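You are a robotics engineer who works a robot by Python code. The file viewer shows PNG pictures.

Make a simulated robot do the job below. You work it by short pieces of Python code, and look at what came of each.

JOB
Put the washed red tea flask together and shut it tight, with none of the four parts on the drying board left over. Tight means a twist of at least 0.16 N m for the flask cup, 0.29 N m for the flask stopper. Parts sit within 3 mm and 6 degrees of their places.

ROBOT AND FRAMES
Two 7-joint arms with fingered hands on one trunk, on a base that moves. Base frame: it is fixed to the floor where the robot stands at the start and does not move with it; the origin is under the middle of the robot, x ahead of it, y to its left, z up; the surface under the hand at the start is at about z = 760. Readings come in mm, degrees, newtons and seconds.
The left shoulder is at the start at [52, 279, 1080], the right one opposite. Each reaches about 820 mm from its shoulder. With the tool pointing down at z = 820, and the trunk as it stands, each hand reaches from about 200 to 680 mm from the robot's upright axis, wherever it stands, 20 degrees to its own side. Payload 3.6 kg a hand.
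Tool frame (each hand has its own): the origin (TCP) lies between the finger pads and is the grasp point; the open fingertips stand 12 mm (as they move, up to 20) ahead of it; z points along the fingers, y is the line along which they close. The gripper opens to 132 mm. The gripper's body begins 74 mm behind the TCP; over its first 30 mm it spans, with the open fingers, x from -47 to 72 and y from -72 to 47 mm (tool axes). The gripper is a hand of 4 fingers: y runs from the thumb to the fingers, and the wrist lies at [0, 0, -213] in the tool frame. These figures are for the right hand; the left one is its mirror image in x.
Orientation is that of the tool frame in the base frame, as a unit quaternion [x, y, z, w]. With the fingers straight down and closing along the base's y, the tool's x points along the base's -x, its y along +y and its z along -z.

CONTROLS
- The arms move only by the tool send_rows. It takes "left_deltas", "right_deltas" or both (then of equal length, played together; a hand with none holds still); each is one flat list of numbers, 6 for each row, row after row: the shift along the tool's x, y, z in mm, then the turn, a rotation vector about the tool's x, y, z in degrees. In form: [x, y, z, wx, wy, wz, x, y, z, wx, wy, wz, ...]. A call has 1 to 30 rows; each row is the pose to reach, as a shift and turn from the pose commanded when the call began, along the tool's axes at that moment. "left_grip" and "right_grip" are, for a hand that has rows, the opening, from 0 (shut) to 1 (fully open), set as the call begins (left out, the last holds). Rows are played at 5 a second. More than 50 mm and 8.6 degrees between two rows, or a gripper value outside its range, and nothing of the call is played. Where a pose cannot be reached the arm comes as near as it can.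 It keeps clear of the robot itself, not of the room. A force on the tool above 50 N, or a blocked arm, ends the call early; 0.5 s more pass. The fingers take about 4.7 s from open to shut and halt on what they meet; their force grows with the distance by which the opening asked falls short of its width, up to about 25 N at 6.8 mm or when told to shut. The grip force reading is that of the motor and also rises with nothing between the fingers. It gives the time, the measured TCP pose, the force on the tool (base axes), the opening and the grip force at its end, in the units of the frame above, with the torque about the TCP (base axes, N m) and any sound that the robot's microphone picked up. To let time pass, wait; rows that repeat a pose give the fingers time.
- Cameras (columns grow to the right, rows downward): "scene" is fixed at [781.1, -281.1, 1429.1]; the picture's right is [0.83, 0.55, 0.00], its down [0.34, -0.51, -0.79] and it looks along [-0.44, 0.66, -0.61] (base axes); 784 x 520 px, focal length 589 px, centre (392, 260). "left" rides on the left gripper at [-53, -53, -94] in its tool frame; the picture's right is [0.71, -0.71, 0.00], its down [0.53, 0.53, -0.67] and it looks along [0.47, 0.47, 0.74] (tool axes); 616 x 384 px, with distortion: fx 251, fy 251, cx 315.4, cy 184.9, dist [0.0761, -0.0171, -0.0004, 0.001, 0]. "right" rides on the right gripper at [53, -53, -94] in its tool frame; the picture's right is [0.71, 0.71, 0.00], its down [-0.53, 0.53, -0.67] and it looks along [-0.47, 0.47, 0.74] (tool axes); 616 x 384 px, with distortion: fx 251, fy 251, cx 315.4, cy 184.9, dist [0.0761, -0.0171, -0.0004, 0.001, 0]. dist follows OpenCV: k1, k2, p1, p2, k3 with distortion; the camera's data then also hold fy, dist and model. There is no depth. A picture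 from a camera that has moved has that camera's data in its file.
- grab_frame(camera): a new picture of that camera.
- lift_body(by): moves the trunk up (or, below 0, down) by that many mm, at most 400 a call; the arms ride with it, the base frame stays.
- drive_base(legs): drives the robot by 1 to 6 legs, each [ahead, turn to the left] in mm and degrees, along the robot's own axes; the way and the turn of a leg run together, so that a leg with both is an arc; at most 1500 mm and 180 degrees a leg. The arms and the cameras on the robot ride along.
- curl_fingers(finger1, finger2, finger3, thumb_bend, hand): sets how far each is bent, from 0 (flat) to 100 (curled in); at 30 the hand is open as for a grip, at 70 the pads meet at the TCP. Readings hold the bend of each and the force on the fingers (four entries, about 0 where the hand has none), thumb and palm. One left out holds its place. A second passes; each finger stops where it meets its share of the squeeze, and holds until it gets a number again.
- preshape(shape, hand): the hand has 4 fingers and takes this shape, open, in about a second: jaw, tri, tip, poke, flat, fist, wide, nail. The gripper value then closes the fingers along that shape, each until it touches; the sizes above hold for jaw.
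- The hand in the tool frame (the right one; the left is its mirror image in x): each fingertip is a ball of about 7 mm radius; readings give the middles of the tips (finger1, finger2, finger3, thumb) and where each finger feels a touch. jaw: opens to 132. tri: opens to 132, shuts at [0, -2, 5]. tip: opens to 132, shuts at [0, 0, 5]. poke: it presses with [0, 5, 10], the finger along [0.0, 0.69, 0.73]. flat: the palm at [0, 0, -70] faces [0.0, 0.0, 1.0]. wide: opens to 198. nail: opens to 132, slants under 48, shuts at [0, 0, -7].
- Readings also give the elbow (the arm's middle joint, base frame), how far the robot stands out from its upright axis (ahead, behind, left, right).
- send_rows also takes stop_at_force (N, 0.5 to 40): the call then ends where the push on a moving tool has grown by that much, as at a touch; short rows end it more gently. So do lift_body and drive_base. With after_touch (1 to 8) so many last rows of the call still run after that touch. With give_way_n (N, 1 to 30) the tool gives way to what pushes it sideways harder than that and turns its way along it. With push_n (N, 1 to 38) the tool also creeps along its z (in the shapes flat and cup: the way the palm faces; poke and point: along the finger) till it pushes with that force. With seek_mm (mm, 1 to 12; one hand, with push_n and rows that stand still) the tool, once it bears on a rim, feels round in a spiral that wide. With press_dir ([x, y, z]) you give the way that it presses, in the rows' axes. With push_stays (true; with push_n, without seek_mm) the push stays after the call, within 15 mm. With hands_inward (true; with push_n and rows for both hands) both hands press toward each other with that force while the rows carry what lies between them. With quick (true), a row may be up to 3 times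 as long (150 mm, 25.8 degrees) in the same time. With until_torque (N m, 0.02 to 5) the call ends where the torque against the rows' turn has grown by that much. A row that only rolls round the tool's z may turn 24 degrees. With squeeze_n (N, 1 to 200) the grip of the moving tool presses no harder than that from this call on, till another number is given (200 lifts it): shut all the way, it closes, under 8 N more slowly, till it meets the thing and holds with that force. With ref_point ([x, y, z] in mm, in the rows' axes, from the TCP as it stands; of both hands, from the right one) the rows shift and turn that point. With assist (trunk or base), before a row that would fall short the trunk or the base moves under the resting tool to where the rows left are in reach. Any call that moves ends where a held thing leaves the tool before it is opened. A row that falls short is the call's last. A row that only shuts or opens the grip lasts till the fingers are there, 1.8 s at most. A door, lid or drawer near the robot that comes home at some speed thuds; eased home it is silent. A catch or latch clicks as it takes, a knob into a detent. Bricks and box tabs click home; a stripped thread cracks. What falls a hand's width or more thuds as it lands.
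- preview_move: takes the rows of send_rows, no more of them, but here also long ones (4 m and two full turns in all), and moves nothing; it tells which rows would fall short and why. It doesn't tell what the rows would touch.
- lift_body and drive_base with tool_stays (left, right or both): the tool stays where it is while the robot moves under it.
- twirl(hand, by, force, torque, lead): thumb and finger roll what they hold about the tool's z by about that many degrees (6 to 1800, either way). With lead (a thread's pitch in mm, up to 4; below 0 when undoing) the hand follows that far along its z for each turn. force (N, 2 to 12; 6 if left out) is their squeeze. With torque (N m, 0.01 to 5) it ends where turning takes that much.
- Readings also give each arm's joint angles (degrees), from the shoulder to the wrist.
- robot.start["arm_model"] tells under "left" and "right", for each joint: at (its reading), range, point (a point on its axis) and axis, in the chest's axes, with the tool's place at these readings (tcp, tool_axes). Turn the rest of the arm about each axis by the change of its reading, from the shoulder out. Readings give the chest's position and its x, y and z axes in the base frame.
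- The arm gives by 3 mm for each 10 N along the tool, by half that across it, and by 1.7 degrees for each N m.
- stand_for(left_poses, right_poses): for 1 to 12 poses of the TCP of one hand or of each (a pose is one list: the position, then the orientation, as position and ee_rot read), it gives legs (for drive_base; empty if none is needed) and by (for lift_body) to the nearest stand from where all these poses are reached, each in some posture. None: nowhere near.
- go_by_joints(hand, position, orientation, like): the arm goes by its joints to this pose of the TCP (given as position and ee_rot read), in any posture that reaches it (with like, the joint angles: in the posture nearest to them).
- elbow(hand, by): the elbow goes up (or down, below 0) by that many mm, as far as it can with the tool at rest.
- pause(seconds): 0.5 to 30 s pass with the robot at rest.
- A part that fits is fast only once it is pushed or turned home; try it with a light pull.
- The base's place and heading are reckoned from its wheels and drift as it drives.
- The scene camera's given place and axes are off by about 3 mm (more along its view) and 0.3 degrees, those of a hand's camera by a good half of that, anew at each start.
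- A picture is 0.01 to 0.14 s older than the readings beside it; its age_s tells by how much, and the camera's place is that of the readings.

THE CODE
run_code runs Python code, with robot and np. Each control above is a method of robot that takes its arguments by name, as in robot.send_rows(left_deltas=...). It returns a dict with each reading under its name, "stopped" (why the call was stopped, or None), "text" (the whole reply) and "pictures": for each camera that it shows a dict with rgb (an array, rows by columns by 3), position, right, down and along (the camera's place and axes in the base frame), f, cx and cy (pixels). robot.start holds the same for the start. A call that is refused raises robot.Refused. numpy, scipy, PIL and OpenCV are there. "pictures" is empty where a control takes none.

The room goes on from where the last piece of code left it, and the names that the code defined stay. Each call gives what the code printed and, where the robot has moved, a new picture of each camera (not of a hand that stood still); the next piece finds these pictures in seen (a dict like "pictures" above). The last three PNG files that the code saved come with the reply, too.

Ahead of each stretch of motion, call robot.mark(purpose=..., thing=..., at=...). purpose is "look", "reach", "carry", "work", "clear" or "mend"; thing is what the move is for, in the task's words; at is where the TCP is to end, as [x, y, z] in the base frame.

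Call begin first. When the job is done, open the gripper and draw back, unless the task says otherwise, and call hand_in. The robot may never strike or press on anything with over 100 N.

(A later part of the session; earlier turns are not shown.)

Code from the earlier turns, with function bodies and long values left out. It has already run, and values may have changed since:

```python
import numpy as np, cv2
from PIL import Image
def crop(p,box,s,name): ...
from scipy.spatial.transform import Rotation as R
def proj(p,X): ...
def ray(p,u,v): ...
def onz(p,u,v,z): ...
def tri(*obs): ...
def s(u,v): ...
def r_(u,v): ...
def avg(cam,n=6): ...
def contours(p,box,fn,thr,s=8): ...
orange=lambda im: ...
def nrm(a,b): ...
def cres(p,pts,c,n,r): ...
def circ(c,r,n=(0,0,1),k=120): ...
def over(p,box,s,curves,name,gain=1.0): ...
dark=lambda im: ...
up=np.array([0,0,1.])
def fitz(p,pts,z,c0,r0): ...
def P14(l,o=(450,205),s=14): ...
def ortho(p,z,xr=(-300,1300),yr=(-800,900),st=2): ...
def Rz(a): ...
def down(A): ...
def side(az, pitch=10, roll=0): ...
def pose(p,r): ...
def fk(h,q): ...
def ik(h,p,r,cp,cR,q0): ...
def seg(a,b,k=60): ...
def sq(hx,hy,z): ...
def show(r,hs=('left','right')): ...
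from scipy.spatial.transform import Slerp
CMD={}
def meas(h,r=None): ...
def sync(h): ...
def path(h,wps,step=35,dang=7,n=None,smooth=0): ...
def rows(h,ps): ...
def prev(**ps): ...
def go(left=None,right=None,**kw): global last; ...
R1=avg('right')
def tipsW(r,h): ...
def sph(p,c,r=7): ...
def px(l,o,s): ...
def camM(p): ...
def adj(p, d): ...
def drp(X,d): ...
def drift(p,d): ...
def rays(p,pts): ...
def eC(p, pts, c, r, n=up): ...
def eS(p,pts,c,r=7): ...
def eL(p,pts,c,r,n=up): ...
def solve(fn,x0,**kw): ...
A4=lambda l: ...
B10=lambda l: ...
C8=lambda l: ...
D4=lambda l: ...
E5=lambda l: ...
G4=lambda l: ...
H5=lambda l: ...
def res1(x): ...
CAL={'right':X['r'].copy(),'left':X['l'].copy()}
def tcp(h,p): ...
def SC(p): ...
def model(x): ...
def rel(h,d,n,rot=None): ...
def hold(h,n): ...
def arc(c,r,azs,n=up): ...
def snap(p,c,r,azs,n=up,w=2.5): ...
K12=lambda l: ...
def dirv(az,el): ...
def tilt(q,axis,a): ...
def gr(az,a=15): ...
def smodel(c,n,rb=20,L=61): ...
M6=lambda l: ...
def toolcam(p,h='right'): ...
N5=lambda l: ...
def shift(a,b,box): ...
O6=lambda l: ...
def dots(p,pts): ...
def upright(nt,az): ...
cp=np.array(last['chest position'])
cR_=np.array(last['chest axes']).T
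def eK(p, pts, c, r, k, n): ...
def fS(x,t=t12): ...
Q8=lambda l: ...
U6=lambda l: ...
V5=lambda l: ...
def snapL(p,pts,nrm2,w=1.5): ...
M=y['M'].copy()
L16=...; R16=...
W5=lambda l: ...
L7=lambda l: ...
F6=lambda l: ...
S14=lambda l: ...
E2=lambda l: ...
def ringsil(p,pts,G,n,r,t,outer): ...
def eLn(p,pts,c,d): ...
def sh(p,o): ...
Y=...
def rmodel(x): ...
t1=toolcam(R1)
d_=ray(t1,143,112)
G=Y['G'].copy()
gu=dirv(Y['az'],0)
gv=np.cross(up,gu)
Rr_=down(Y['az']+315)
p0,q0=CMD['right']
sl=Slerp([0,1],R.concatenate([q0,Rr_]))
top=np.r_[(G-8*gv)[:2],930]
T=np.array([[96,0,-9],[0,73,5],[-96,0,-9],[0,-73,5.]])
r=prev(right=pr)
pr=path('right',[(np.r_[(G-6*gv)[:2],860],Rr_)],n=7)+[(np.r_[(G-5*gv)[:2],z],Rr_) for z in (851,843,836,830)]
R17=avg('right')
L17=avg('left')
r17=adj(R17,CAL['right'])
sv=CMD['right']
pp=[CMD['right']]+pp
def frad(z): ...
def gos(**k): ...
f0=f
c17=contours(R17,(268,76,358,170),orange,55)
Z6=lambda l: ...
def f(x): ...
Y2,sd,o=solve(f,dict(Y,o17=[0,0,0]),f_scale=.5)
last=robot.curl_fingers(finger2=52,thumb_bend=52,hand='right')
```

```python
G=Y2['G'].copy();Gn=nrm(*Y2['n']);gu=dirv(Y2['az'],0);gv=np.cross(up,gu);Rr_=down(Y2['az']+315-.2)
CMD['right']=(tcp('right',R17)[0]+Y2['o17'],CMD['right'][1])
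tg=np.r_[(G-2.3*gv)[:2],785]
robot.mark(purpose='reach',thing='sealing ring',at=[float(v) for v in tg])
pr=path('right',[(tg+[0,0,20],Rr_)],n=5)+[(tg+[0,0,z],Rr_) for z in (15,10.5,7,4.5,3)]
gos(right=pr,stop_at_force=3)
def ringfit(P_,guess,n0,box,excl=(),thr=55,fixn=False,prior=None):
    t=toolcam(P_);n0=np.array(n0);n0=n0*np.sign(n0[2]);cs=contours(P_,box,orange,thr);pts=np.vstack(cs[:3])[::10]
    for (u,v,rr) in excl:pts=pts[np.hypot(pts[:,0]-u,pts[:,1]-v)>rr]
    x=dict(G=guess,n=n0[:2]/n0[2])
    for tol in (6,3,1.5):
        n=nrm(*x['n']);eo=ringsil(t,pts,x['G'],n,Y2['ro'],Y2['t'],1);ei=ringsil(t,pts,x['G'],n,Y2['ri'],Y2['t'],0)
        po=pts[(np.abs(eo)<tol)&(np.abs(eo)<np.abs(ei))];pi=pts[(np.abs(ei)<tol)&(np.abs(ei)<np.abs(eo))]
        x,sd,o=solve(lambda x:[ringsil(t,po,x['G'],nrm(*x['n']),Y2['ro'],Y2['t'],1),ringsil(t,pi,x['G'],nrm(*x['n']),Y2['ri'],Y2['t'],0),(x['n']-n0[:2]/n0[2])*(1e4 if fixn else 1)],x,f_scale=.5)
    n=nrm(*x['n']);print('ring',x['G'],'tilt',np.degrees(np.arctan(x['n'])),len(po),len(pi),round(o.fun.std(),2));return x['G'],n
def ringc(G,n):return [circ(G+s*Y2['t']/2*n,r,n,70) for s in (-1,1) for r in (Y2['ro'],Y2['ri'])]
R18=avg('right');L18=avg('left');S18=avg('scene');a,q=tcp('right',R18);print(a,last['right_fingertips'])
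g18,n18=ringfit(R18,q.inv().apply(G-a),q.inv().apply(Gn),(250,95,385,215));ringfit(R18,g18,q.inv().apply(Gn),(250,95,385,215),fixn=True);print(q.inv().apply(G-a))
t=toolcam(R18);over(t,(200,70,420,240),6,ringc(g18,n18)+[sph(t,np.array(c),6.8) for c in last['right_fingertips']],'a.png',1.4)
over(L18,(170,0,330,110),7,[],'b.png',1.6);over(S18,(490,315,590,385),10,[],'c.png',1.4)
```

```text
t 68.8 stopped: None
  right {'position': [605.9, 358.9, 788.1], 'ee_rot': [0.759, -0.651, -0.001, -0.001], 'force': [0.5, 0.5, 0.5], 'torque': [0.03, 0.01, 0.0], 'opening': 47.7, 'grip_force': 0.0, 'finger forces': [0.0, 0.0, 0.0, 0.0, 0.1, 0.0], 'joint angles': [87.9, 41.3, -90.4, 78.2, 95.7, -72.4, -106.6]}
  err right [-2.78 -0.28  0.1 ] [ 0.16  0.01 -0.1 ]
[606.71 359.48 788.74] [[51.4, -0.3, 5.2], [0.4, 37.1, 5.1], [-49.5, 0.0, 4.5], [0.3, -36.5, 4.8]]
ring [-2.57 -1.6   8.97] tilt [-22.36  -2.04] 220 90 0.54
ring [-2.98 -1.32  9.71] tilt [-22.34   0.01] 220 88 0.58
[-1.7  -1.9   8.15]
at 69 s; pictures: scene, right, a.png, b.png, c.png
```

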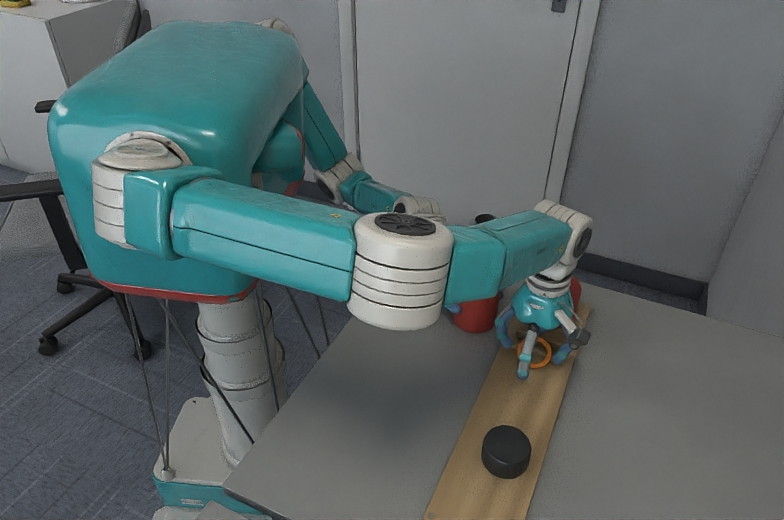

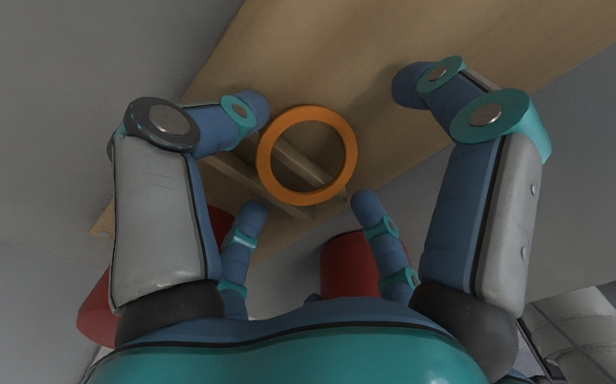

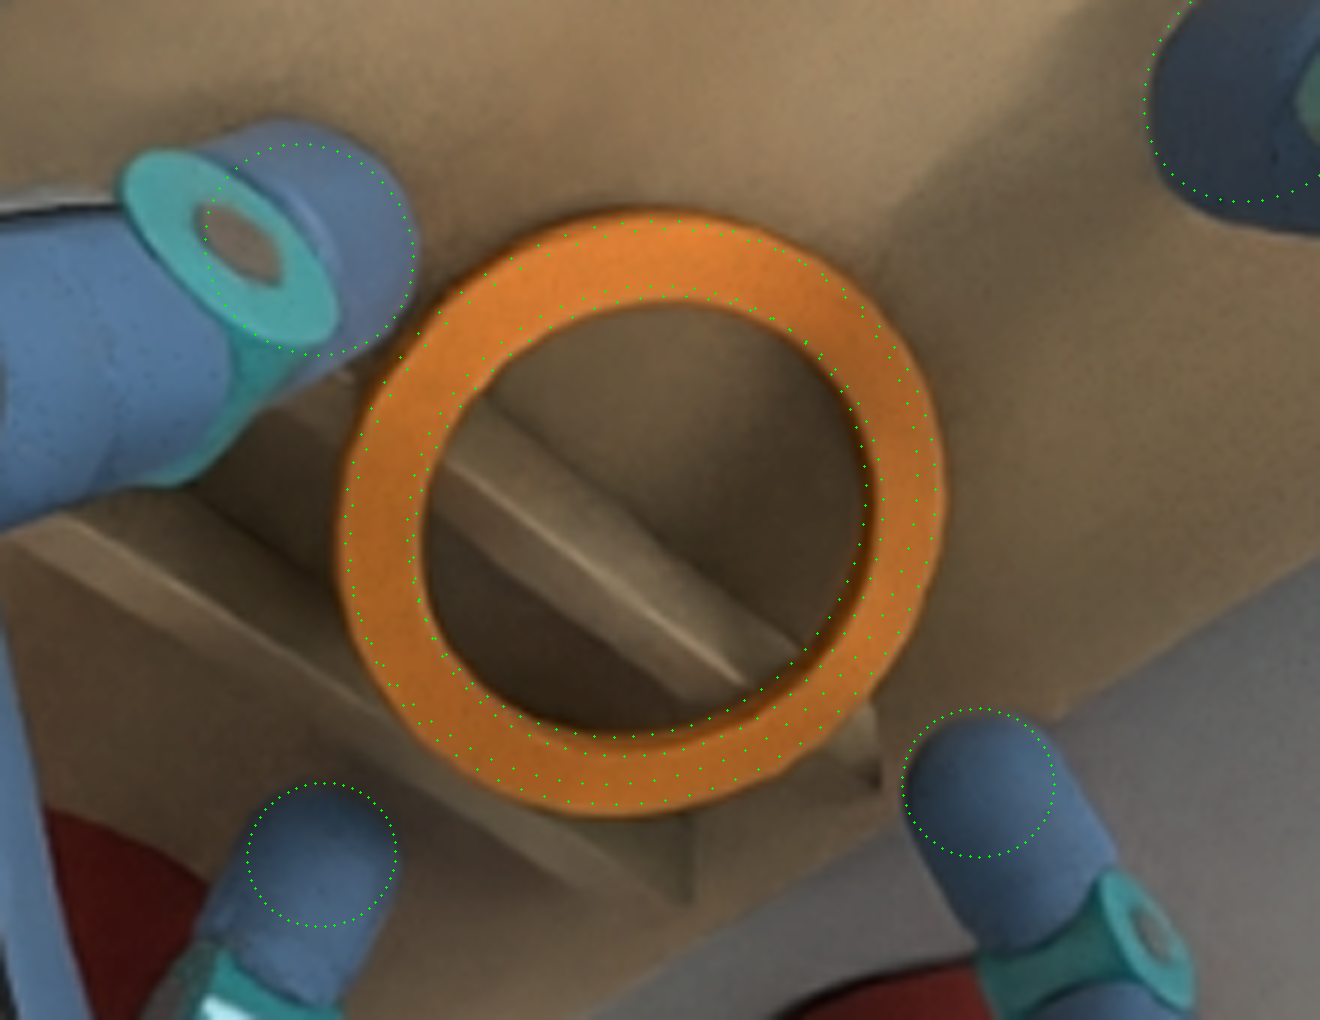

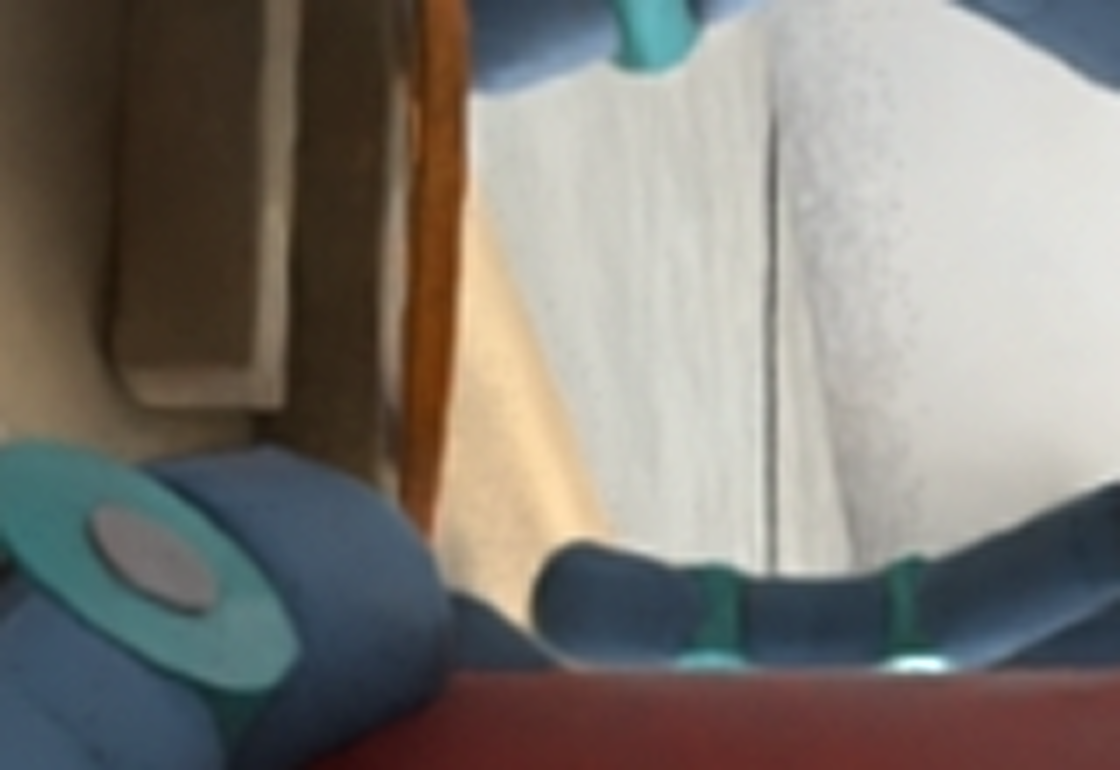

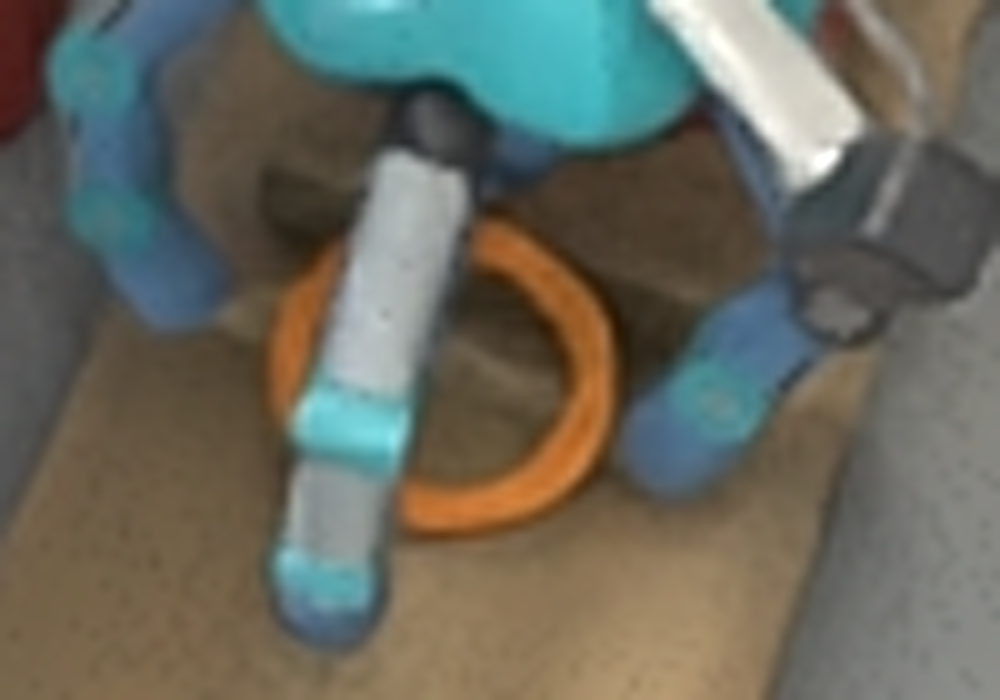

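```python
p0,q0=CMD['right']
pr=[(p0+q0.apply([0,-2.1*min(1,(i+1)/3),z]),q0) for i,z in enumerate([1.1,2.1,3,3.7,4.2,4.6])]
go(right=pr,stop_at_force=2.5,squeeze_n=8);print(last['right_fingertips'],last.get('right_touch'))
R19=avg('right');L19=avg('left');S19=avg('scene');a,q=tcp('right',R19);print(a)
g19,n19=ringfit(R19,g18+[0,2,-4.6],q.inv().apply(Gn),(250,95,385,225));ringfit(R19,g19,q.inv().apply(Gn),(250,95,385,225),fixn=True);print(q.inv().apply(G-a))
t=toolcam(R19);over(t,(200,70,420,240),5,ringc(g19,n19),'a.png',1.4)
over(L19,(170,0,330,110),6,[],'b.png',1.6);over(S19,(490,315,590,385),9,[],'c.png',1.4)
```

```text
t 70.5 stopped: None
  right {'position': [609.5, 359.5, 783.3], 'ee_rot': [0.759, -0.651, -0.001, 0.0], 'force': [-0.2, -0.1, -0.4], 'torque': [0.0, -0.01, -0.03], 'opening': 47.7, 'grip_force': 0.1, 'finger forces': [0.0, 0.0, 0.1, 0.1, 0.0, 0.0], 'joint angles': [87.4, 40.7, -90.4, 76.8, 95.5, -72.1, -107.5]}
  err right [-1.25 -0.   -0.1 ] [ 0.07  0.09 -0.1 ]
[[51.4, -0.3, 5.2], [0.4, 37.1, 5.1], [-49.5, 0.0, 4.5], [0.3, -36.5, 4.8]] None
[610.14 360.54 783.78]
ring [-2.63  2.5   5.07] tilt [-22.96  -0.13] 222 71 0.56
ring [-2.67  2.54  5.17] tilt [-22.38   0.15] 226 72 0.59
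[-1.18  1.67  3.19]
at 71 s; pictures: scene, right, a.png, b.png, c.png
```

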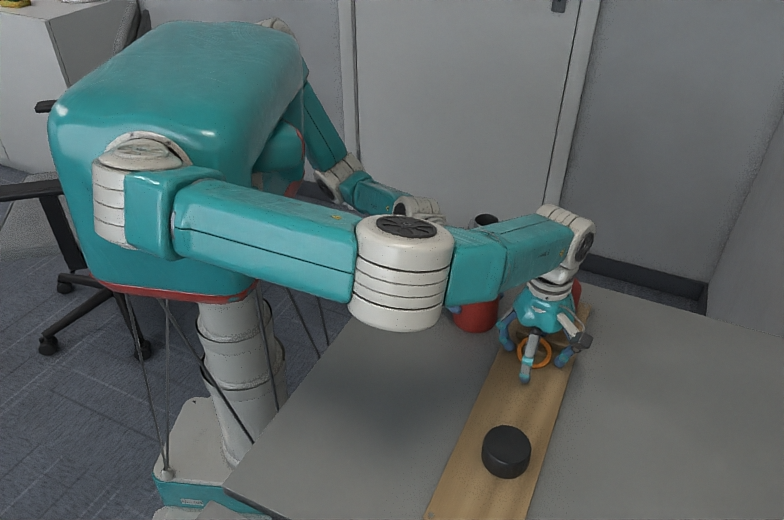

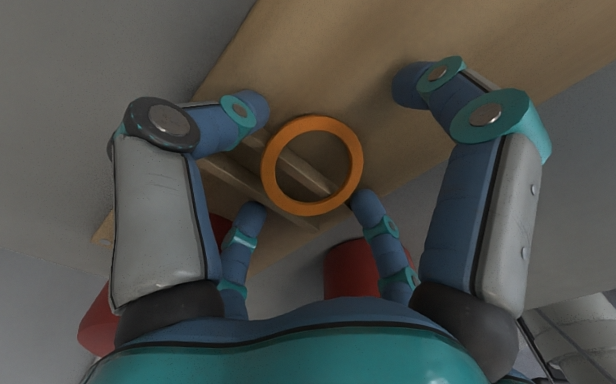

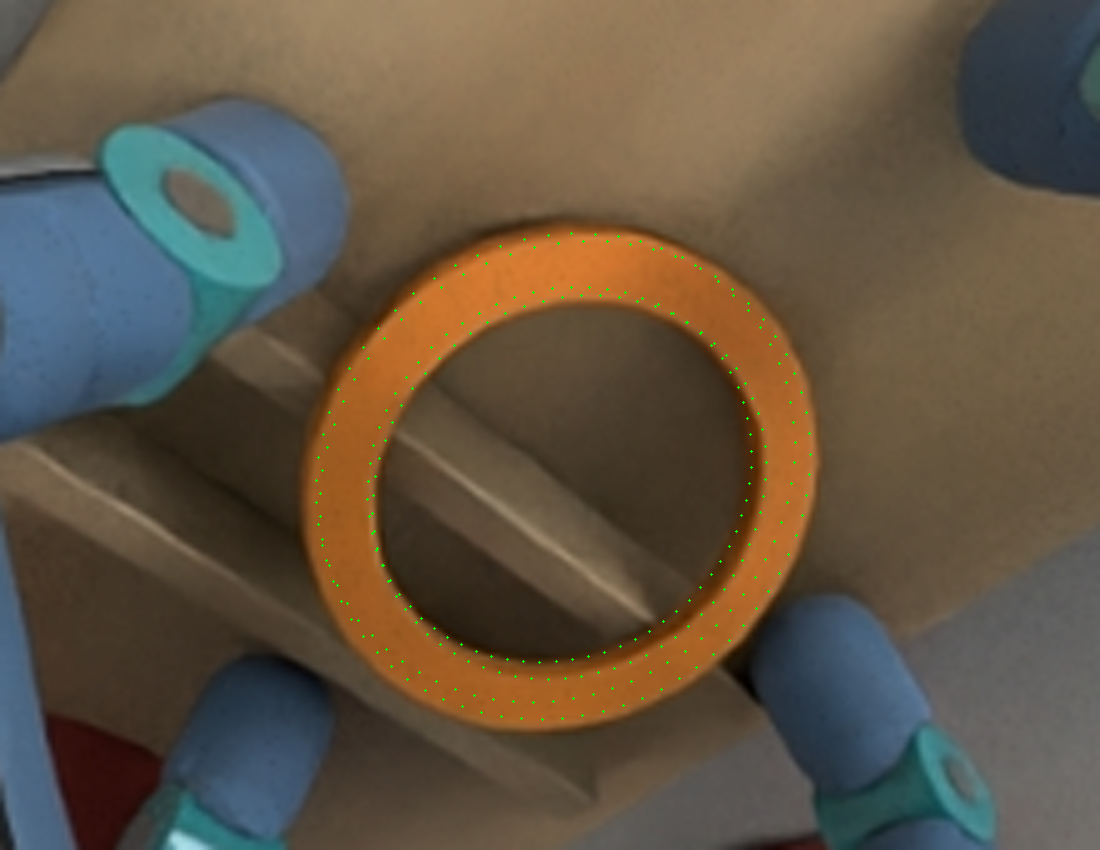

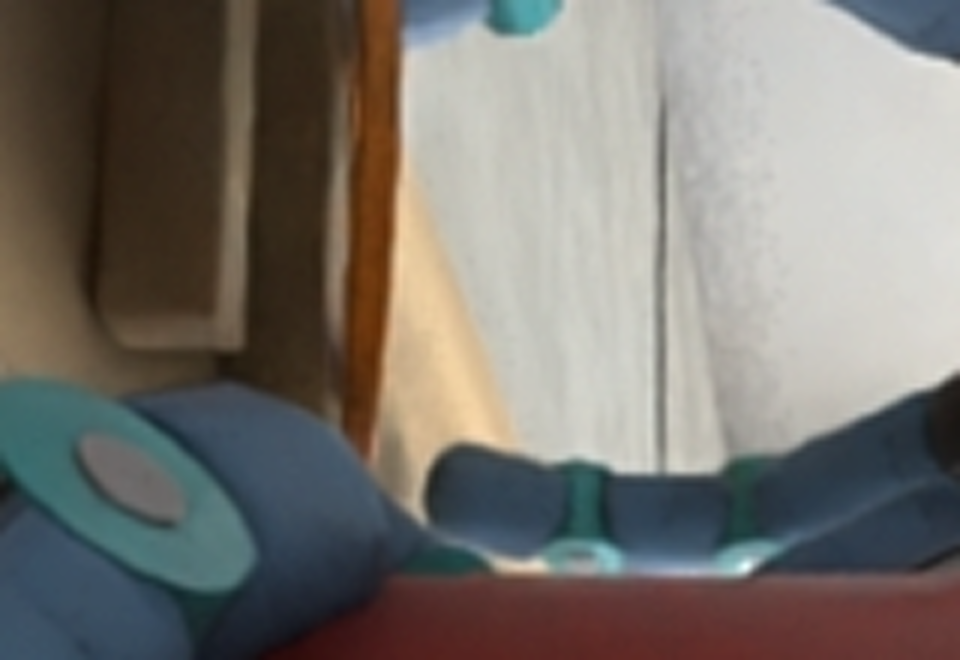

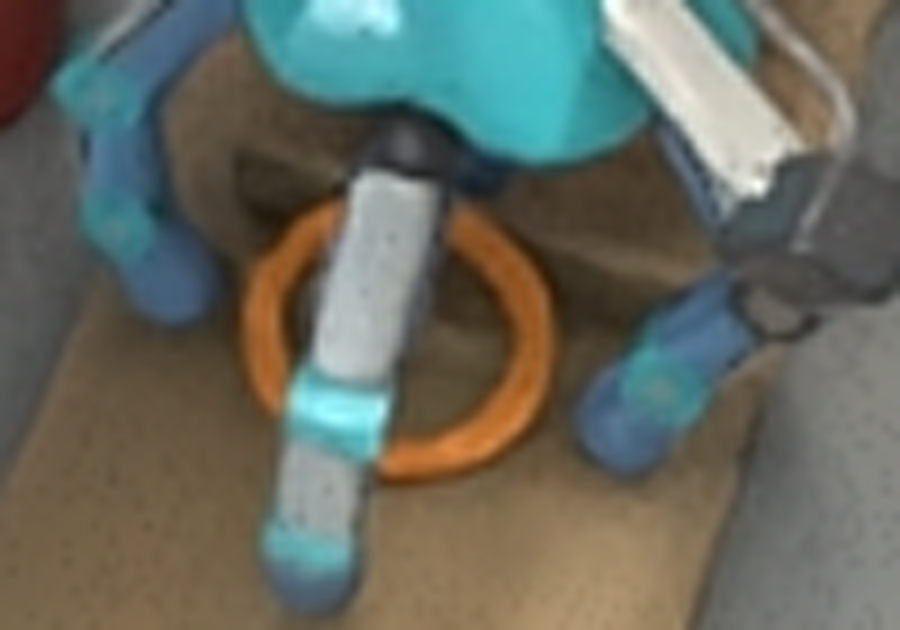

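```python
last=robot.curl_fingers(finger2=60,thumb_bend=60,hand='right');show(last,['right']);print(last['right_fingertips'],last.get('right_touch'),last.get('right_mean force'))
```

```text
t 71.8 stopped: None
  right {'position': [609.7, 359.5, 783.5], 'ee_rot': [0.759, -0.651, -0.001, -0.001], 'force': [0.3, 0.3, -0.3], 'torque': [-0.01, -0.03, 0.0], 'opening': 40.4, 'grip_force': 4.1, 'finger forces': [0.0, 4.2, 0.0, 0.1, 4.2, 0.1], 'joint angles': [87.4, 40.7, -90.4, 76.8, 95.5, -72.1, -107.5]}
[[51.4, -0.3, 5.2], [0.6, 35.9, 7.2], [-49.5, 0.0, 4.5], [-0.6, -22.0, 4.2]] [None, [-1.0, 32.2, 6.1], None, [0.0, -18.4, 4.8]] [0.13, 0.12, 0.13]
at 72 s; pictures: scene, right
```

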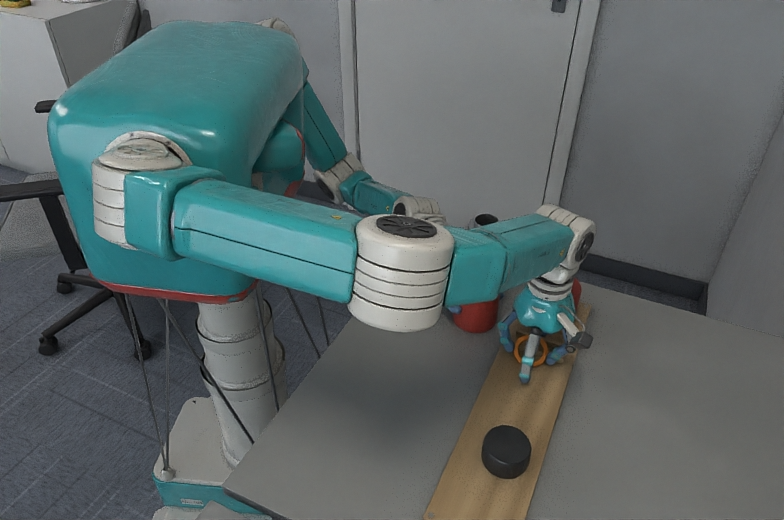

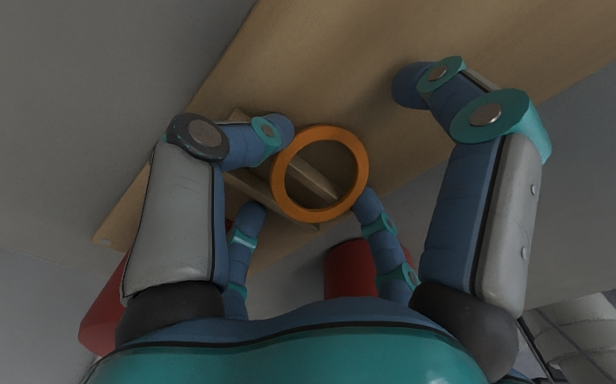

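```python
R20=avg('right');L20=avg('left');S20=avg('scene')
g20,n20=ringfit(R20,g19,n19,(250,95,385,225))
t=toolcam(R20);over(t,(200,70,420,240),5,ringc(g20,n20),'a.png',1.4)
over(L20,(170,0,330,110),6,[],'b.png',1.6);over(S20,(490,315,590,385),9,[],'c.png',1.4)
```

```text
ring [-0.61  3.6   5.62] tilt [-27.4   -0.66] 63 82 0.76
at 72 s; pictures: a.png, b.png, c.png
```

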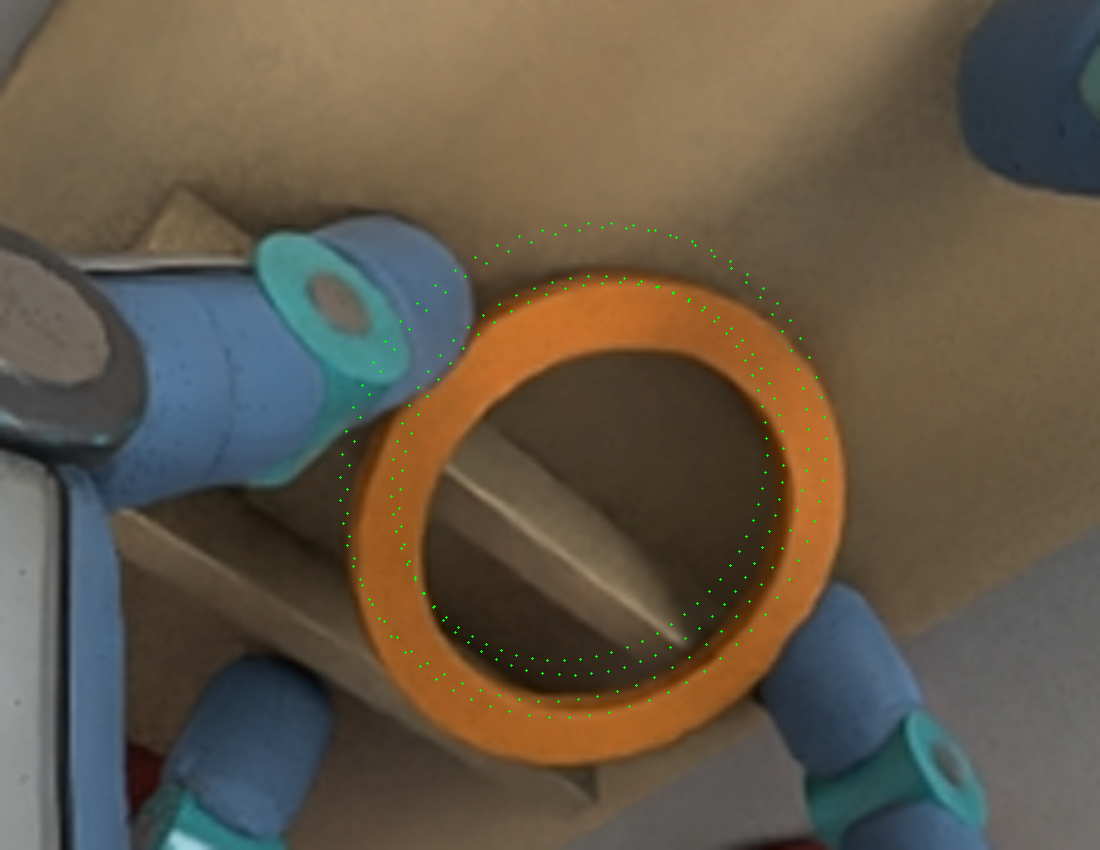

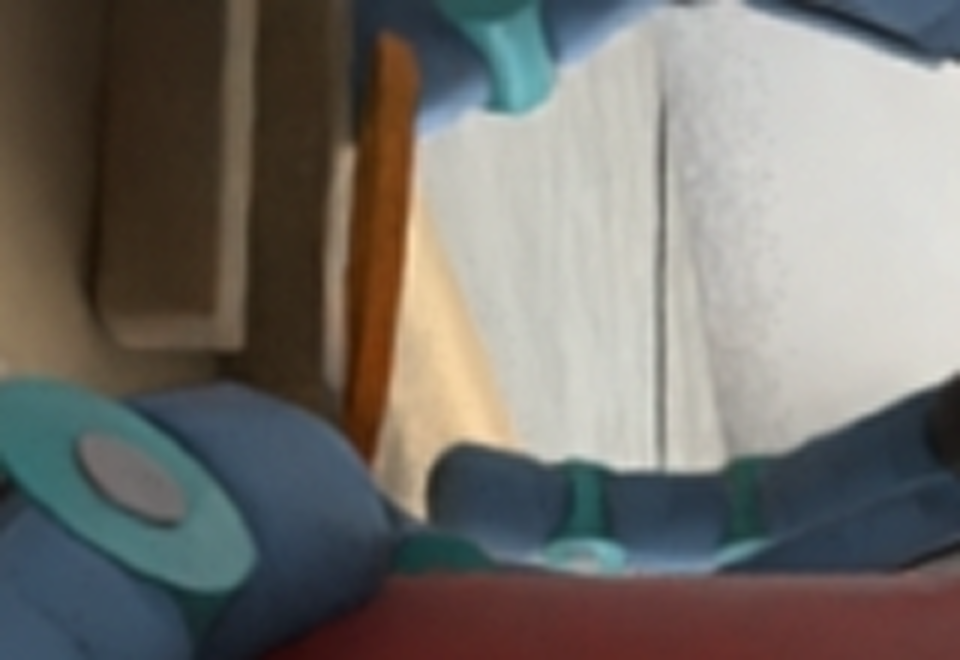

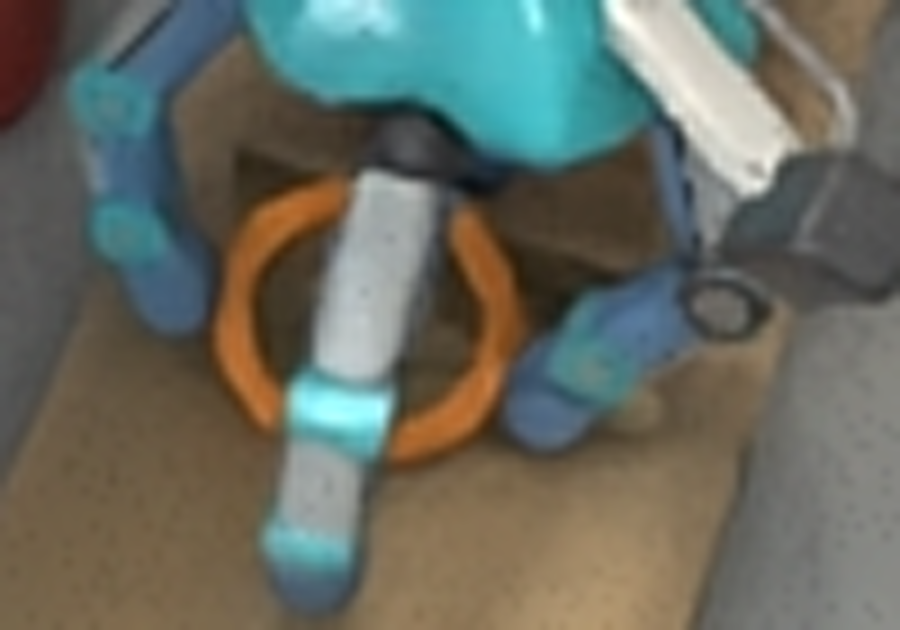

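```python
g20,n20=ringfit(R20,np.array([-3.3,6.9,4]),n19,(250,95,385,230));g20,n20=ringfit(R20,g20,n20,(250,95,385,230))
robot.mark(purpose='carry',thing='sealing ring',at=[492,394,975])
gos(right=rel('right',[0,0,12],6));print(last['right_fingertips'],last.get('right_touch'))
R21=avg('right');L21=avg('left');g21,n21=ringfit(R21,g20,n20,(250,95,385,230))
t=toolcam(R21);over(t,(200,70,420,240),5,ringc(g21,n21),'a.png',1.4);over(L21,(170,0,330,110),6,[],'b.png',1.6)
def level(q,n):
    w=-q.apply(n);ax=np.cross(w,up);return R.from_rotvec(ax/np.linalg.norm(ax)*np.arcsin(np.linalg.norm(ax)))*q
M=np.array([492.1,393.9,946.8])
for A in (324,345,365,280,250):
    Rp=level(down(A),n21);pe=M+[0,0,26]-Rp.apply(g21)
    q2,e,el=ik('right',pe,Rp,cp,cR_,np.array(last['right_joint angles']));print(A,pe,q2.round(),round(e,1),el.round())
    pr=path('right',[((606,358,900),CMD['right'][1]),((570,368,1000),Slerp([0,1],R.concatenate([CMD['right'][1],Rp]))(.6)),(pe+[0,0,12],Rp),(pe,Rp),(pe-[0,0,22],Rp)],step=24,dang=6);print(robot.preview_move(right_deltas=rows('right',pr))['text'][:300])
```

```text
ring [-2.55  6.39  1.5 ] tilt [-21.59  -4.38] 147 65 0.63
ring [-2.98  7.19  2.81] tilt [-22.19  -2.72] 147 59 0.61
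t 73.5 stopped: None
  right {'position': [608.8, 359.7, 795.1], 'ee_rot': [0.759, -0.651, -0.001, -0.001], 'force': [0.5, 0.9, 0.2], 'torque': [0.04, 0.02, -0.02], 'opening': 40.0, 'grip_force': 4.3, 'finger forces': [0.0, 4.5, 0.0, 0.0, 4.7, 0.0], 'joint angles': [88.3, 41.4, -89.7, 77.6, 96.0, -73.3, -107.2]}
  err right [-1.95  0.2  -0.3 ] [ 0.16  0.01 -0.1 ]
[[51.4, -0.3, 5.2], [-0.3, 39.3, 7.0], [-49.5, 0.0, 4.5], [0.3, -21.8, 4.4]] [None, [-0.1, 32.6, 6.3], None, [-0.9, -16.9, 3.9]]
ring [-1.82  6.65 -1.07] tilt [-17.44  -8.32] 132 71 0.74
324 [498.84 392.75 971.41] [ 109.   30.  -87.   72.  116. -104.  -98.] 0.0 [ 495.  171. 1185.]
every row is in reach
right fingertips at the last pose, as now bent (base frame): [[506.0, 342.0, 960.0], [460.0, 385.0, 948.0], [489.0, 437.0, 930.0], [518.0, 394.0, 943.0]]
345 [498.8  395.24 971.41] [ 110.   29.  -87.   75.  111. -103. -115.] 0.0 [ 491.  176. 1190.]
every row is in reach
right fingertips at the last pose, as now bent (base frame): [[523.0, 351.0, 960.0], [465.0, 374.0, 948.0], [473.0, 434.0, 930.0], [516.0, 403.0, 943.0]]
365 [497.94 397.45 971.41] [ 111.   30.  -87.   81.  107. -102. -130.] 0.0 [ 490.  173. 1196.]
every row is in reach
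right fingertips at the last pose, as now bent (base frame): [[536.0, 365.0, 960.0], [473.0, 366.0, 948.0], [460.0, 425.0, 930.0], [511.0, 411.0, 943.0]]
280 [496.15 388.39 971.41] [107.  36. -88.  74. 126. -96. -58.] 0.0 [ 510.  138. 1184.]
every row is in reach
right fingertips at the last pose, as now bent (base frame): [[467.0, 346.0, 960.0], [463.0, 409.0, 948.0], [520.0, 426.0, 930.0], [511.0, 375.0, 943.0]]
250 [492.85 387.1  971.41] [107.  43. -89.  82. 130. -85. -30.] 0.0 [ 518.  102. 1193.]
every row is in reach
right fingertips at the last pose, as now bent (base frame): [[447.0, 365.0, 960.0], [474.0, 421.0, 948.0], [533.0, 407.0, 930.0], [499.0, 367.0, 943.0]]
at 74 s; pictures: scene, right, a.png, b.png
```

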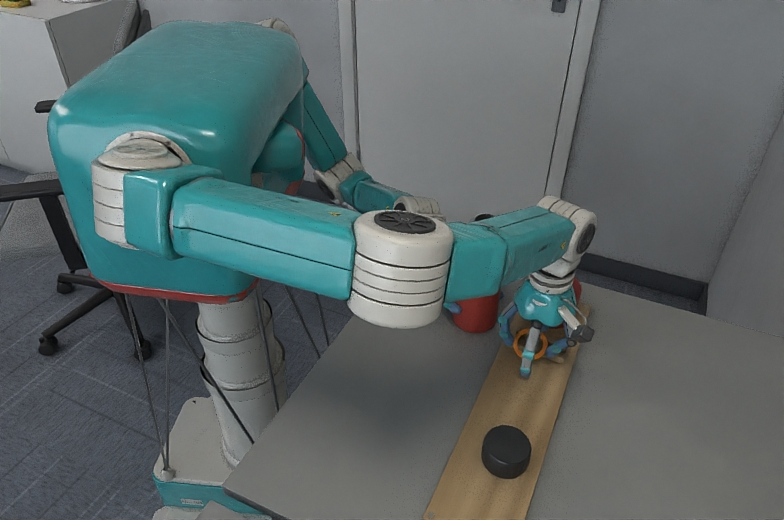

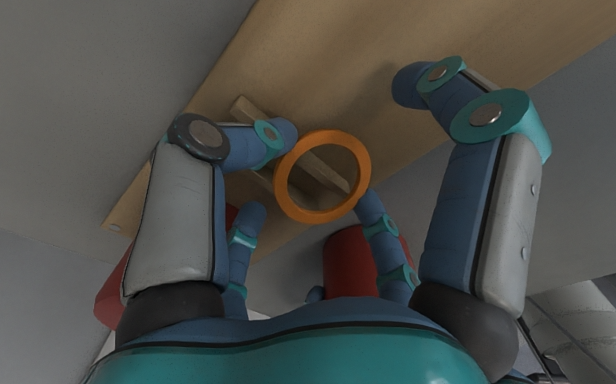

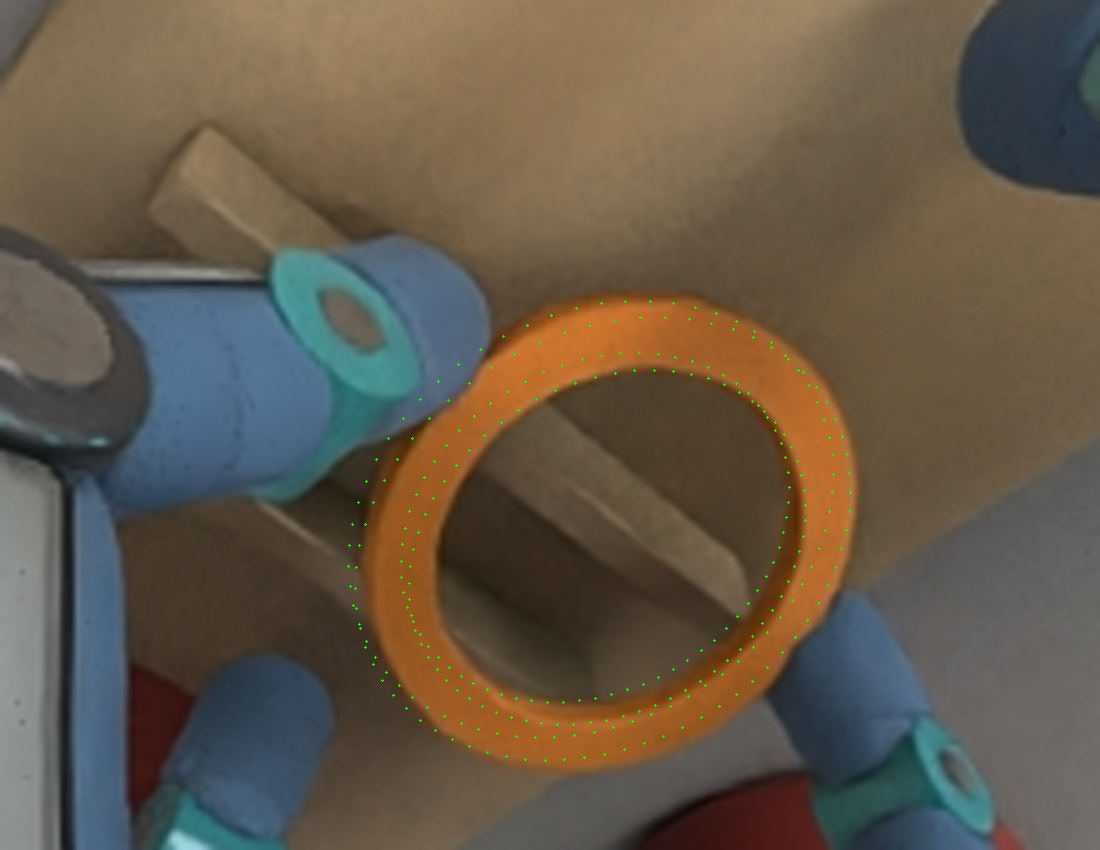

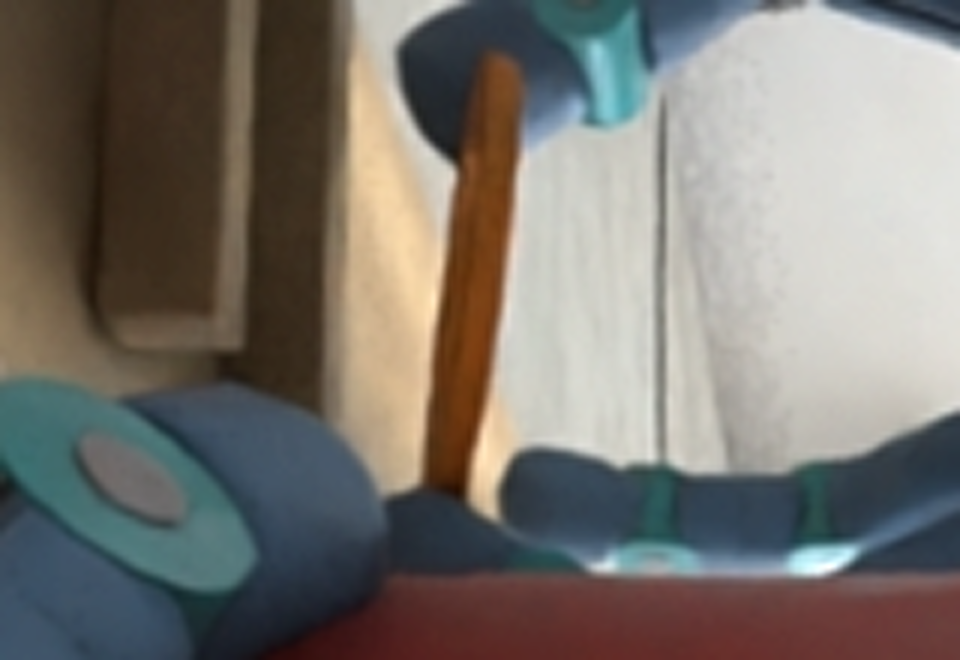

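```python
def orange2(im):
    v=(im[...,0]-im[...,1])/(im[...,0]+im[...,1]+5);w=(im[...,1]-im[...,2])/(im[...,1]+im[...,2]+5);return np.minimum(v,w+.02)*100
print(orange2(R21['rgb'][176,265:385:2].astype(float)).round())
def ringpts(P_,t,G_,n,w,skip=18):
    out=[]
    for r,outer in ((Y2['ro'],1),(Y2['ri'],0)):
        az=np.array([a for a in range(0,360,8) if not outer or min(abs(a-90),abs(a-270))>skip],float);pts=[]
        for a_ in az:
            e=arc(G_,r,[a_],n)[0];rad=(e-G_)/r;s=np.sign((t['position']-e)@rad)*np.sign((e-t['position'])@n)*(1 if outer else -1)
            pts.append(snap(t,G_+s*n*Y2['t']/2,r,[a_],n,w)[0])
        out.append(np.array(pts))
    return out
def ringfit2(P_,g,n0,ws=(4,3,2),skip=18):
    t=toolcam(P_);t['rgb']=np.repeat(np.clip(orange2(P_['rgb'].astype(float)),11,26)[...,None],3,2)*4+np.clip(P_['rgb'].astype(float),0,255)*.3;x=dict(G=g,n=n0[:2]/n0[2])
    for w in ws:
        po,pi=ringpts(P_,t,x['G'],nrm(*x['n']),w,skip)
        x,sd,o=solve(lambda x:[ringsil(t,po,x['G'],nrm(*x['n']),Y2['ro'],Y2['t'],1),ringsil(t,pi,x['G'],nrm(*x['n']),Y2['ri'],Y2['t'],0)],x,f_scale=.5)
    print('ring',x['G'],'tilt',np.degrees(np.arctan(x['n'])),round(o.fun.std(),2),o.fun[:len(po)].mean().round(2));return x['G'],nrm(*x['n'])
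ringfit2(R19,g19,n19);ringfit2(R20,g20,n20);g21,n21=ringfit2(R21,np.array([-3.5,9,3]),n20)
last=robot.pause(seconds=1.5);show(last,['right']);print(last['right_fingertips'],last.get('right_touch'))
R22=avg('right');L22=avg('left');g22,n22=ringfit2(R22,g21,n21)
t=toolcam(R22);over(t,(200,70,420,240),6,ringc(g22,n22),'a.png',1.4)
```

```text
[ 9.  8.  8. 11. 22. 26. 26. 26. 26. 26. 26. 21. 17. 12. 12. 12. 11. 10.
  9. 11. 11. 11. 11. 14.  9.  8.  9.  9.  9. 10.  8.  8.  8.  7.  8.  8.
  8.  7.  9. 10. 10. 11. 11. 10. 11. 13. 23. 32. 23. 26. 25. 26. 21. 13.
  8.  8.  8.  9.  8.  9.]
ring [-0.25  0.3   0.01] tilt [-22.01  -7.72] 1.23 0.99
ring [-0.82  5.84 -0.46] tilt [-24.11  -8.83] 1.2 0.95
ring [-0.91  7.79 -0.93] tilt [-22.76  -9.99] 1.16 0.73
t 75.0 stopped: None
  right {'position': [608.7, 359.7, 795.2], 'ee_rot': [0.759, -0.651, -0.001, -0.001], 'force': [-0.4, -0.3, -0.9], 'torque': [0.0, -0.01, -0.02], 'opening': 40.0, 'grip_force': 4.6, 'finger forces': [0.1, 4.5, 0.1, 0.1, 4.6, 0.0], 'joint angles': [88.3, 41.4, -89.7, 77.7, 96.0, -73.3, -107.2]}
[[51.4, -0.3, 5.2], [-0.3, 39.3, 7.0], [-49.5, 0.0, 4.5], [0.3, -21.8, 4.4]] [None, [-1.7, 33.2, 5.6], None, [-1.3, -17.3, 3.8]]
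ring [-0.87  7.77 -0.96] tilt [-22.7  -10.07] 1.14 0.75
at 75 s; pictures: scene, a.png
```

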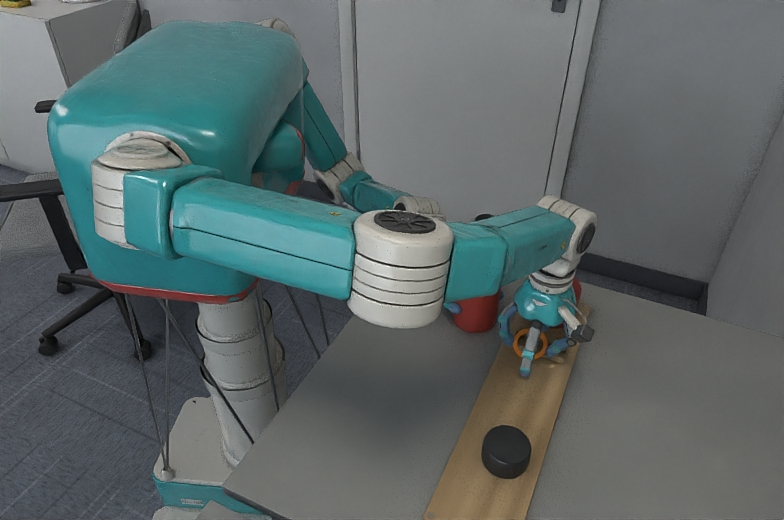

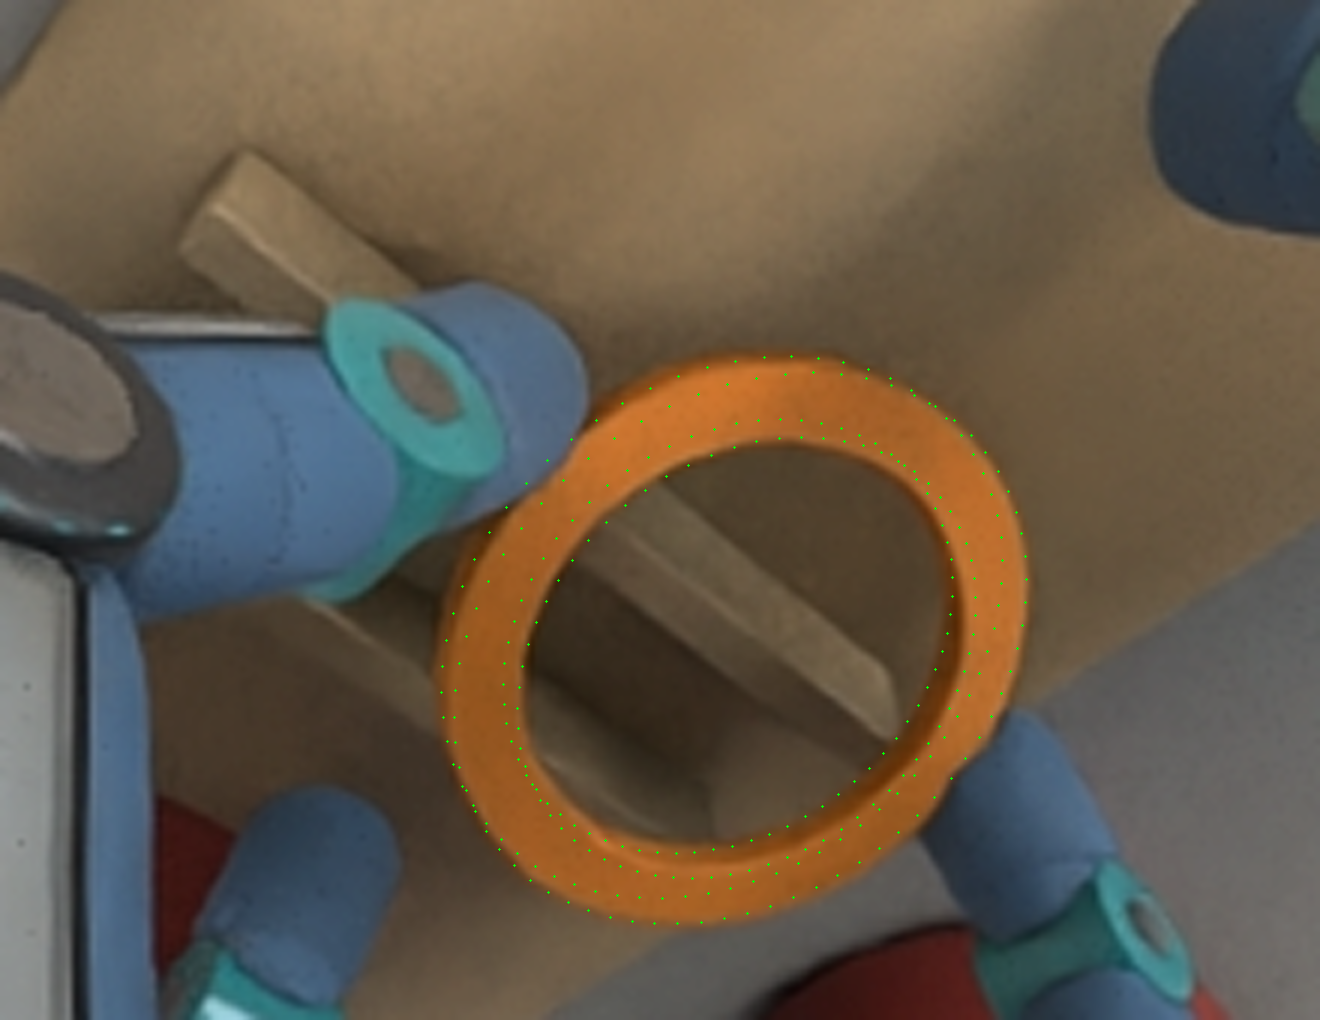

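```python
def oc(P_):
    t=toolcam(P_);t['rgb']=np.repeat(np.clip(orange2(P_['rgb'].astype(float)),11,26)[...,None],3,2)*4+P_['rgb'].astype(float)*.3;return t
obs=[]
for P_,g in ((R17,None),(R18,g18),(R19,g19)):
    a,q=tcp('right',P_);gw=q.inv().apply(G-a);n=-q.inv().apply(Gn);t=oc(P_);obs.append((t,gw,n,*ringpts(P_,t,gw if g is None else g,n,3)))
def f(x):
    e=[x['dz']/1.2]
    for i,(t,gw,n,po,pi) in enumerate(obs):
        g=x['g%d'%i];e+=[(g-gw-x['dz'])/.7,ringsil(t,po,g,n,x['ro'],x['t'],1),ringsil(t,pi,g,n,x['ri'],x['t'],0)]
    return e
y,sd,o=solve(f,dict(dz=[0,0,0],ro=25.3,ri=19,t=4,**{'g%d'%i:ob[1] for i,ob in enumerate(obs)}),f_scale=.5);print(y,o.fun.std())
Y2.update(ro=y['ro'],ri=y['ri'],t=y['t'])
ringfit2(R19,g19,n19);ringfit2(R20,g20,n20);g22,n22=ringfit2(R22,np.array([-3,9,3]),n20)
t=toolcam(R22);over(t,(200,70,420,240),6,ringc(g22,n22),'a.png',1.4)
a,q=tcp('right',R22);over(adj(L22,CAL['left']),(170,0,330,110),6,ringc(a+q.apply(g22),q.apply(n22)),'b.png',1.6)
```

```text
{'dz': array([-0.47,  0.01,  0.04]), 'ro': np.float64(25.631509457032614), 'ri': np.float64(18.601244812590704), 't': np.float64(3.2899226059572273), 'g0': array([-4.32,  2.25, 49.48]), 'g1': array([-2.14, -1.89,  8.19]), 'g2': array([-1.93,  1.72,  3.44])} 0.31479334197977693
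ring [-2.06  1.7   3.58] tilt [-22.77   1.18] 0.29 0.05
ring [-2.71  7.62  3.09] tilt [-24.59  -0.94] 0.38 -0.03
ring [-2.7   9.32  2.1 ] tilt [-22.53  -3.58] 0.46 -0.35
at 75 s; pictures: a.png, b.png
```

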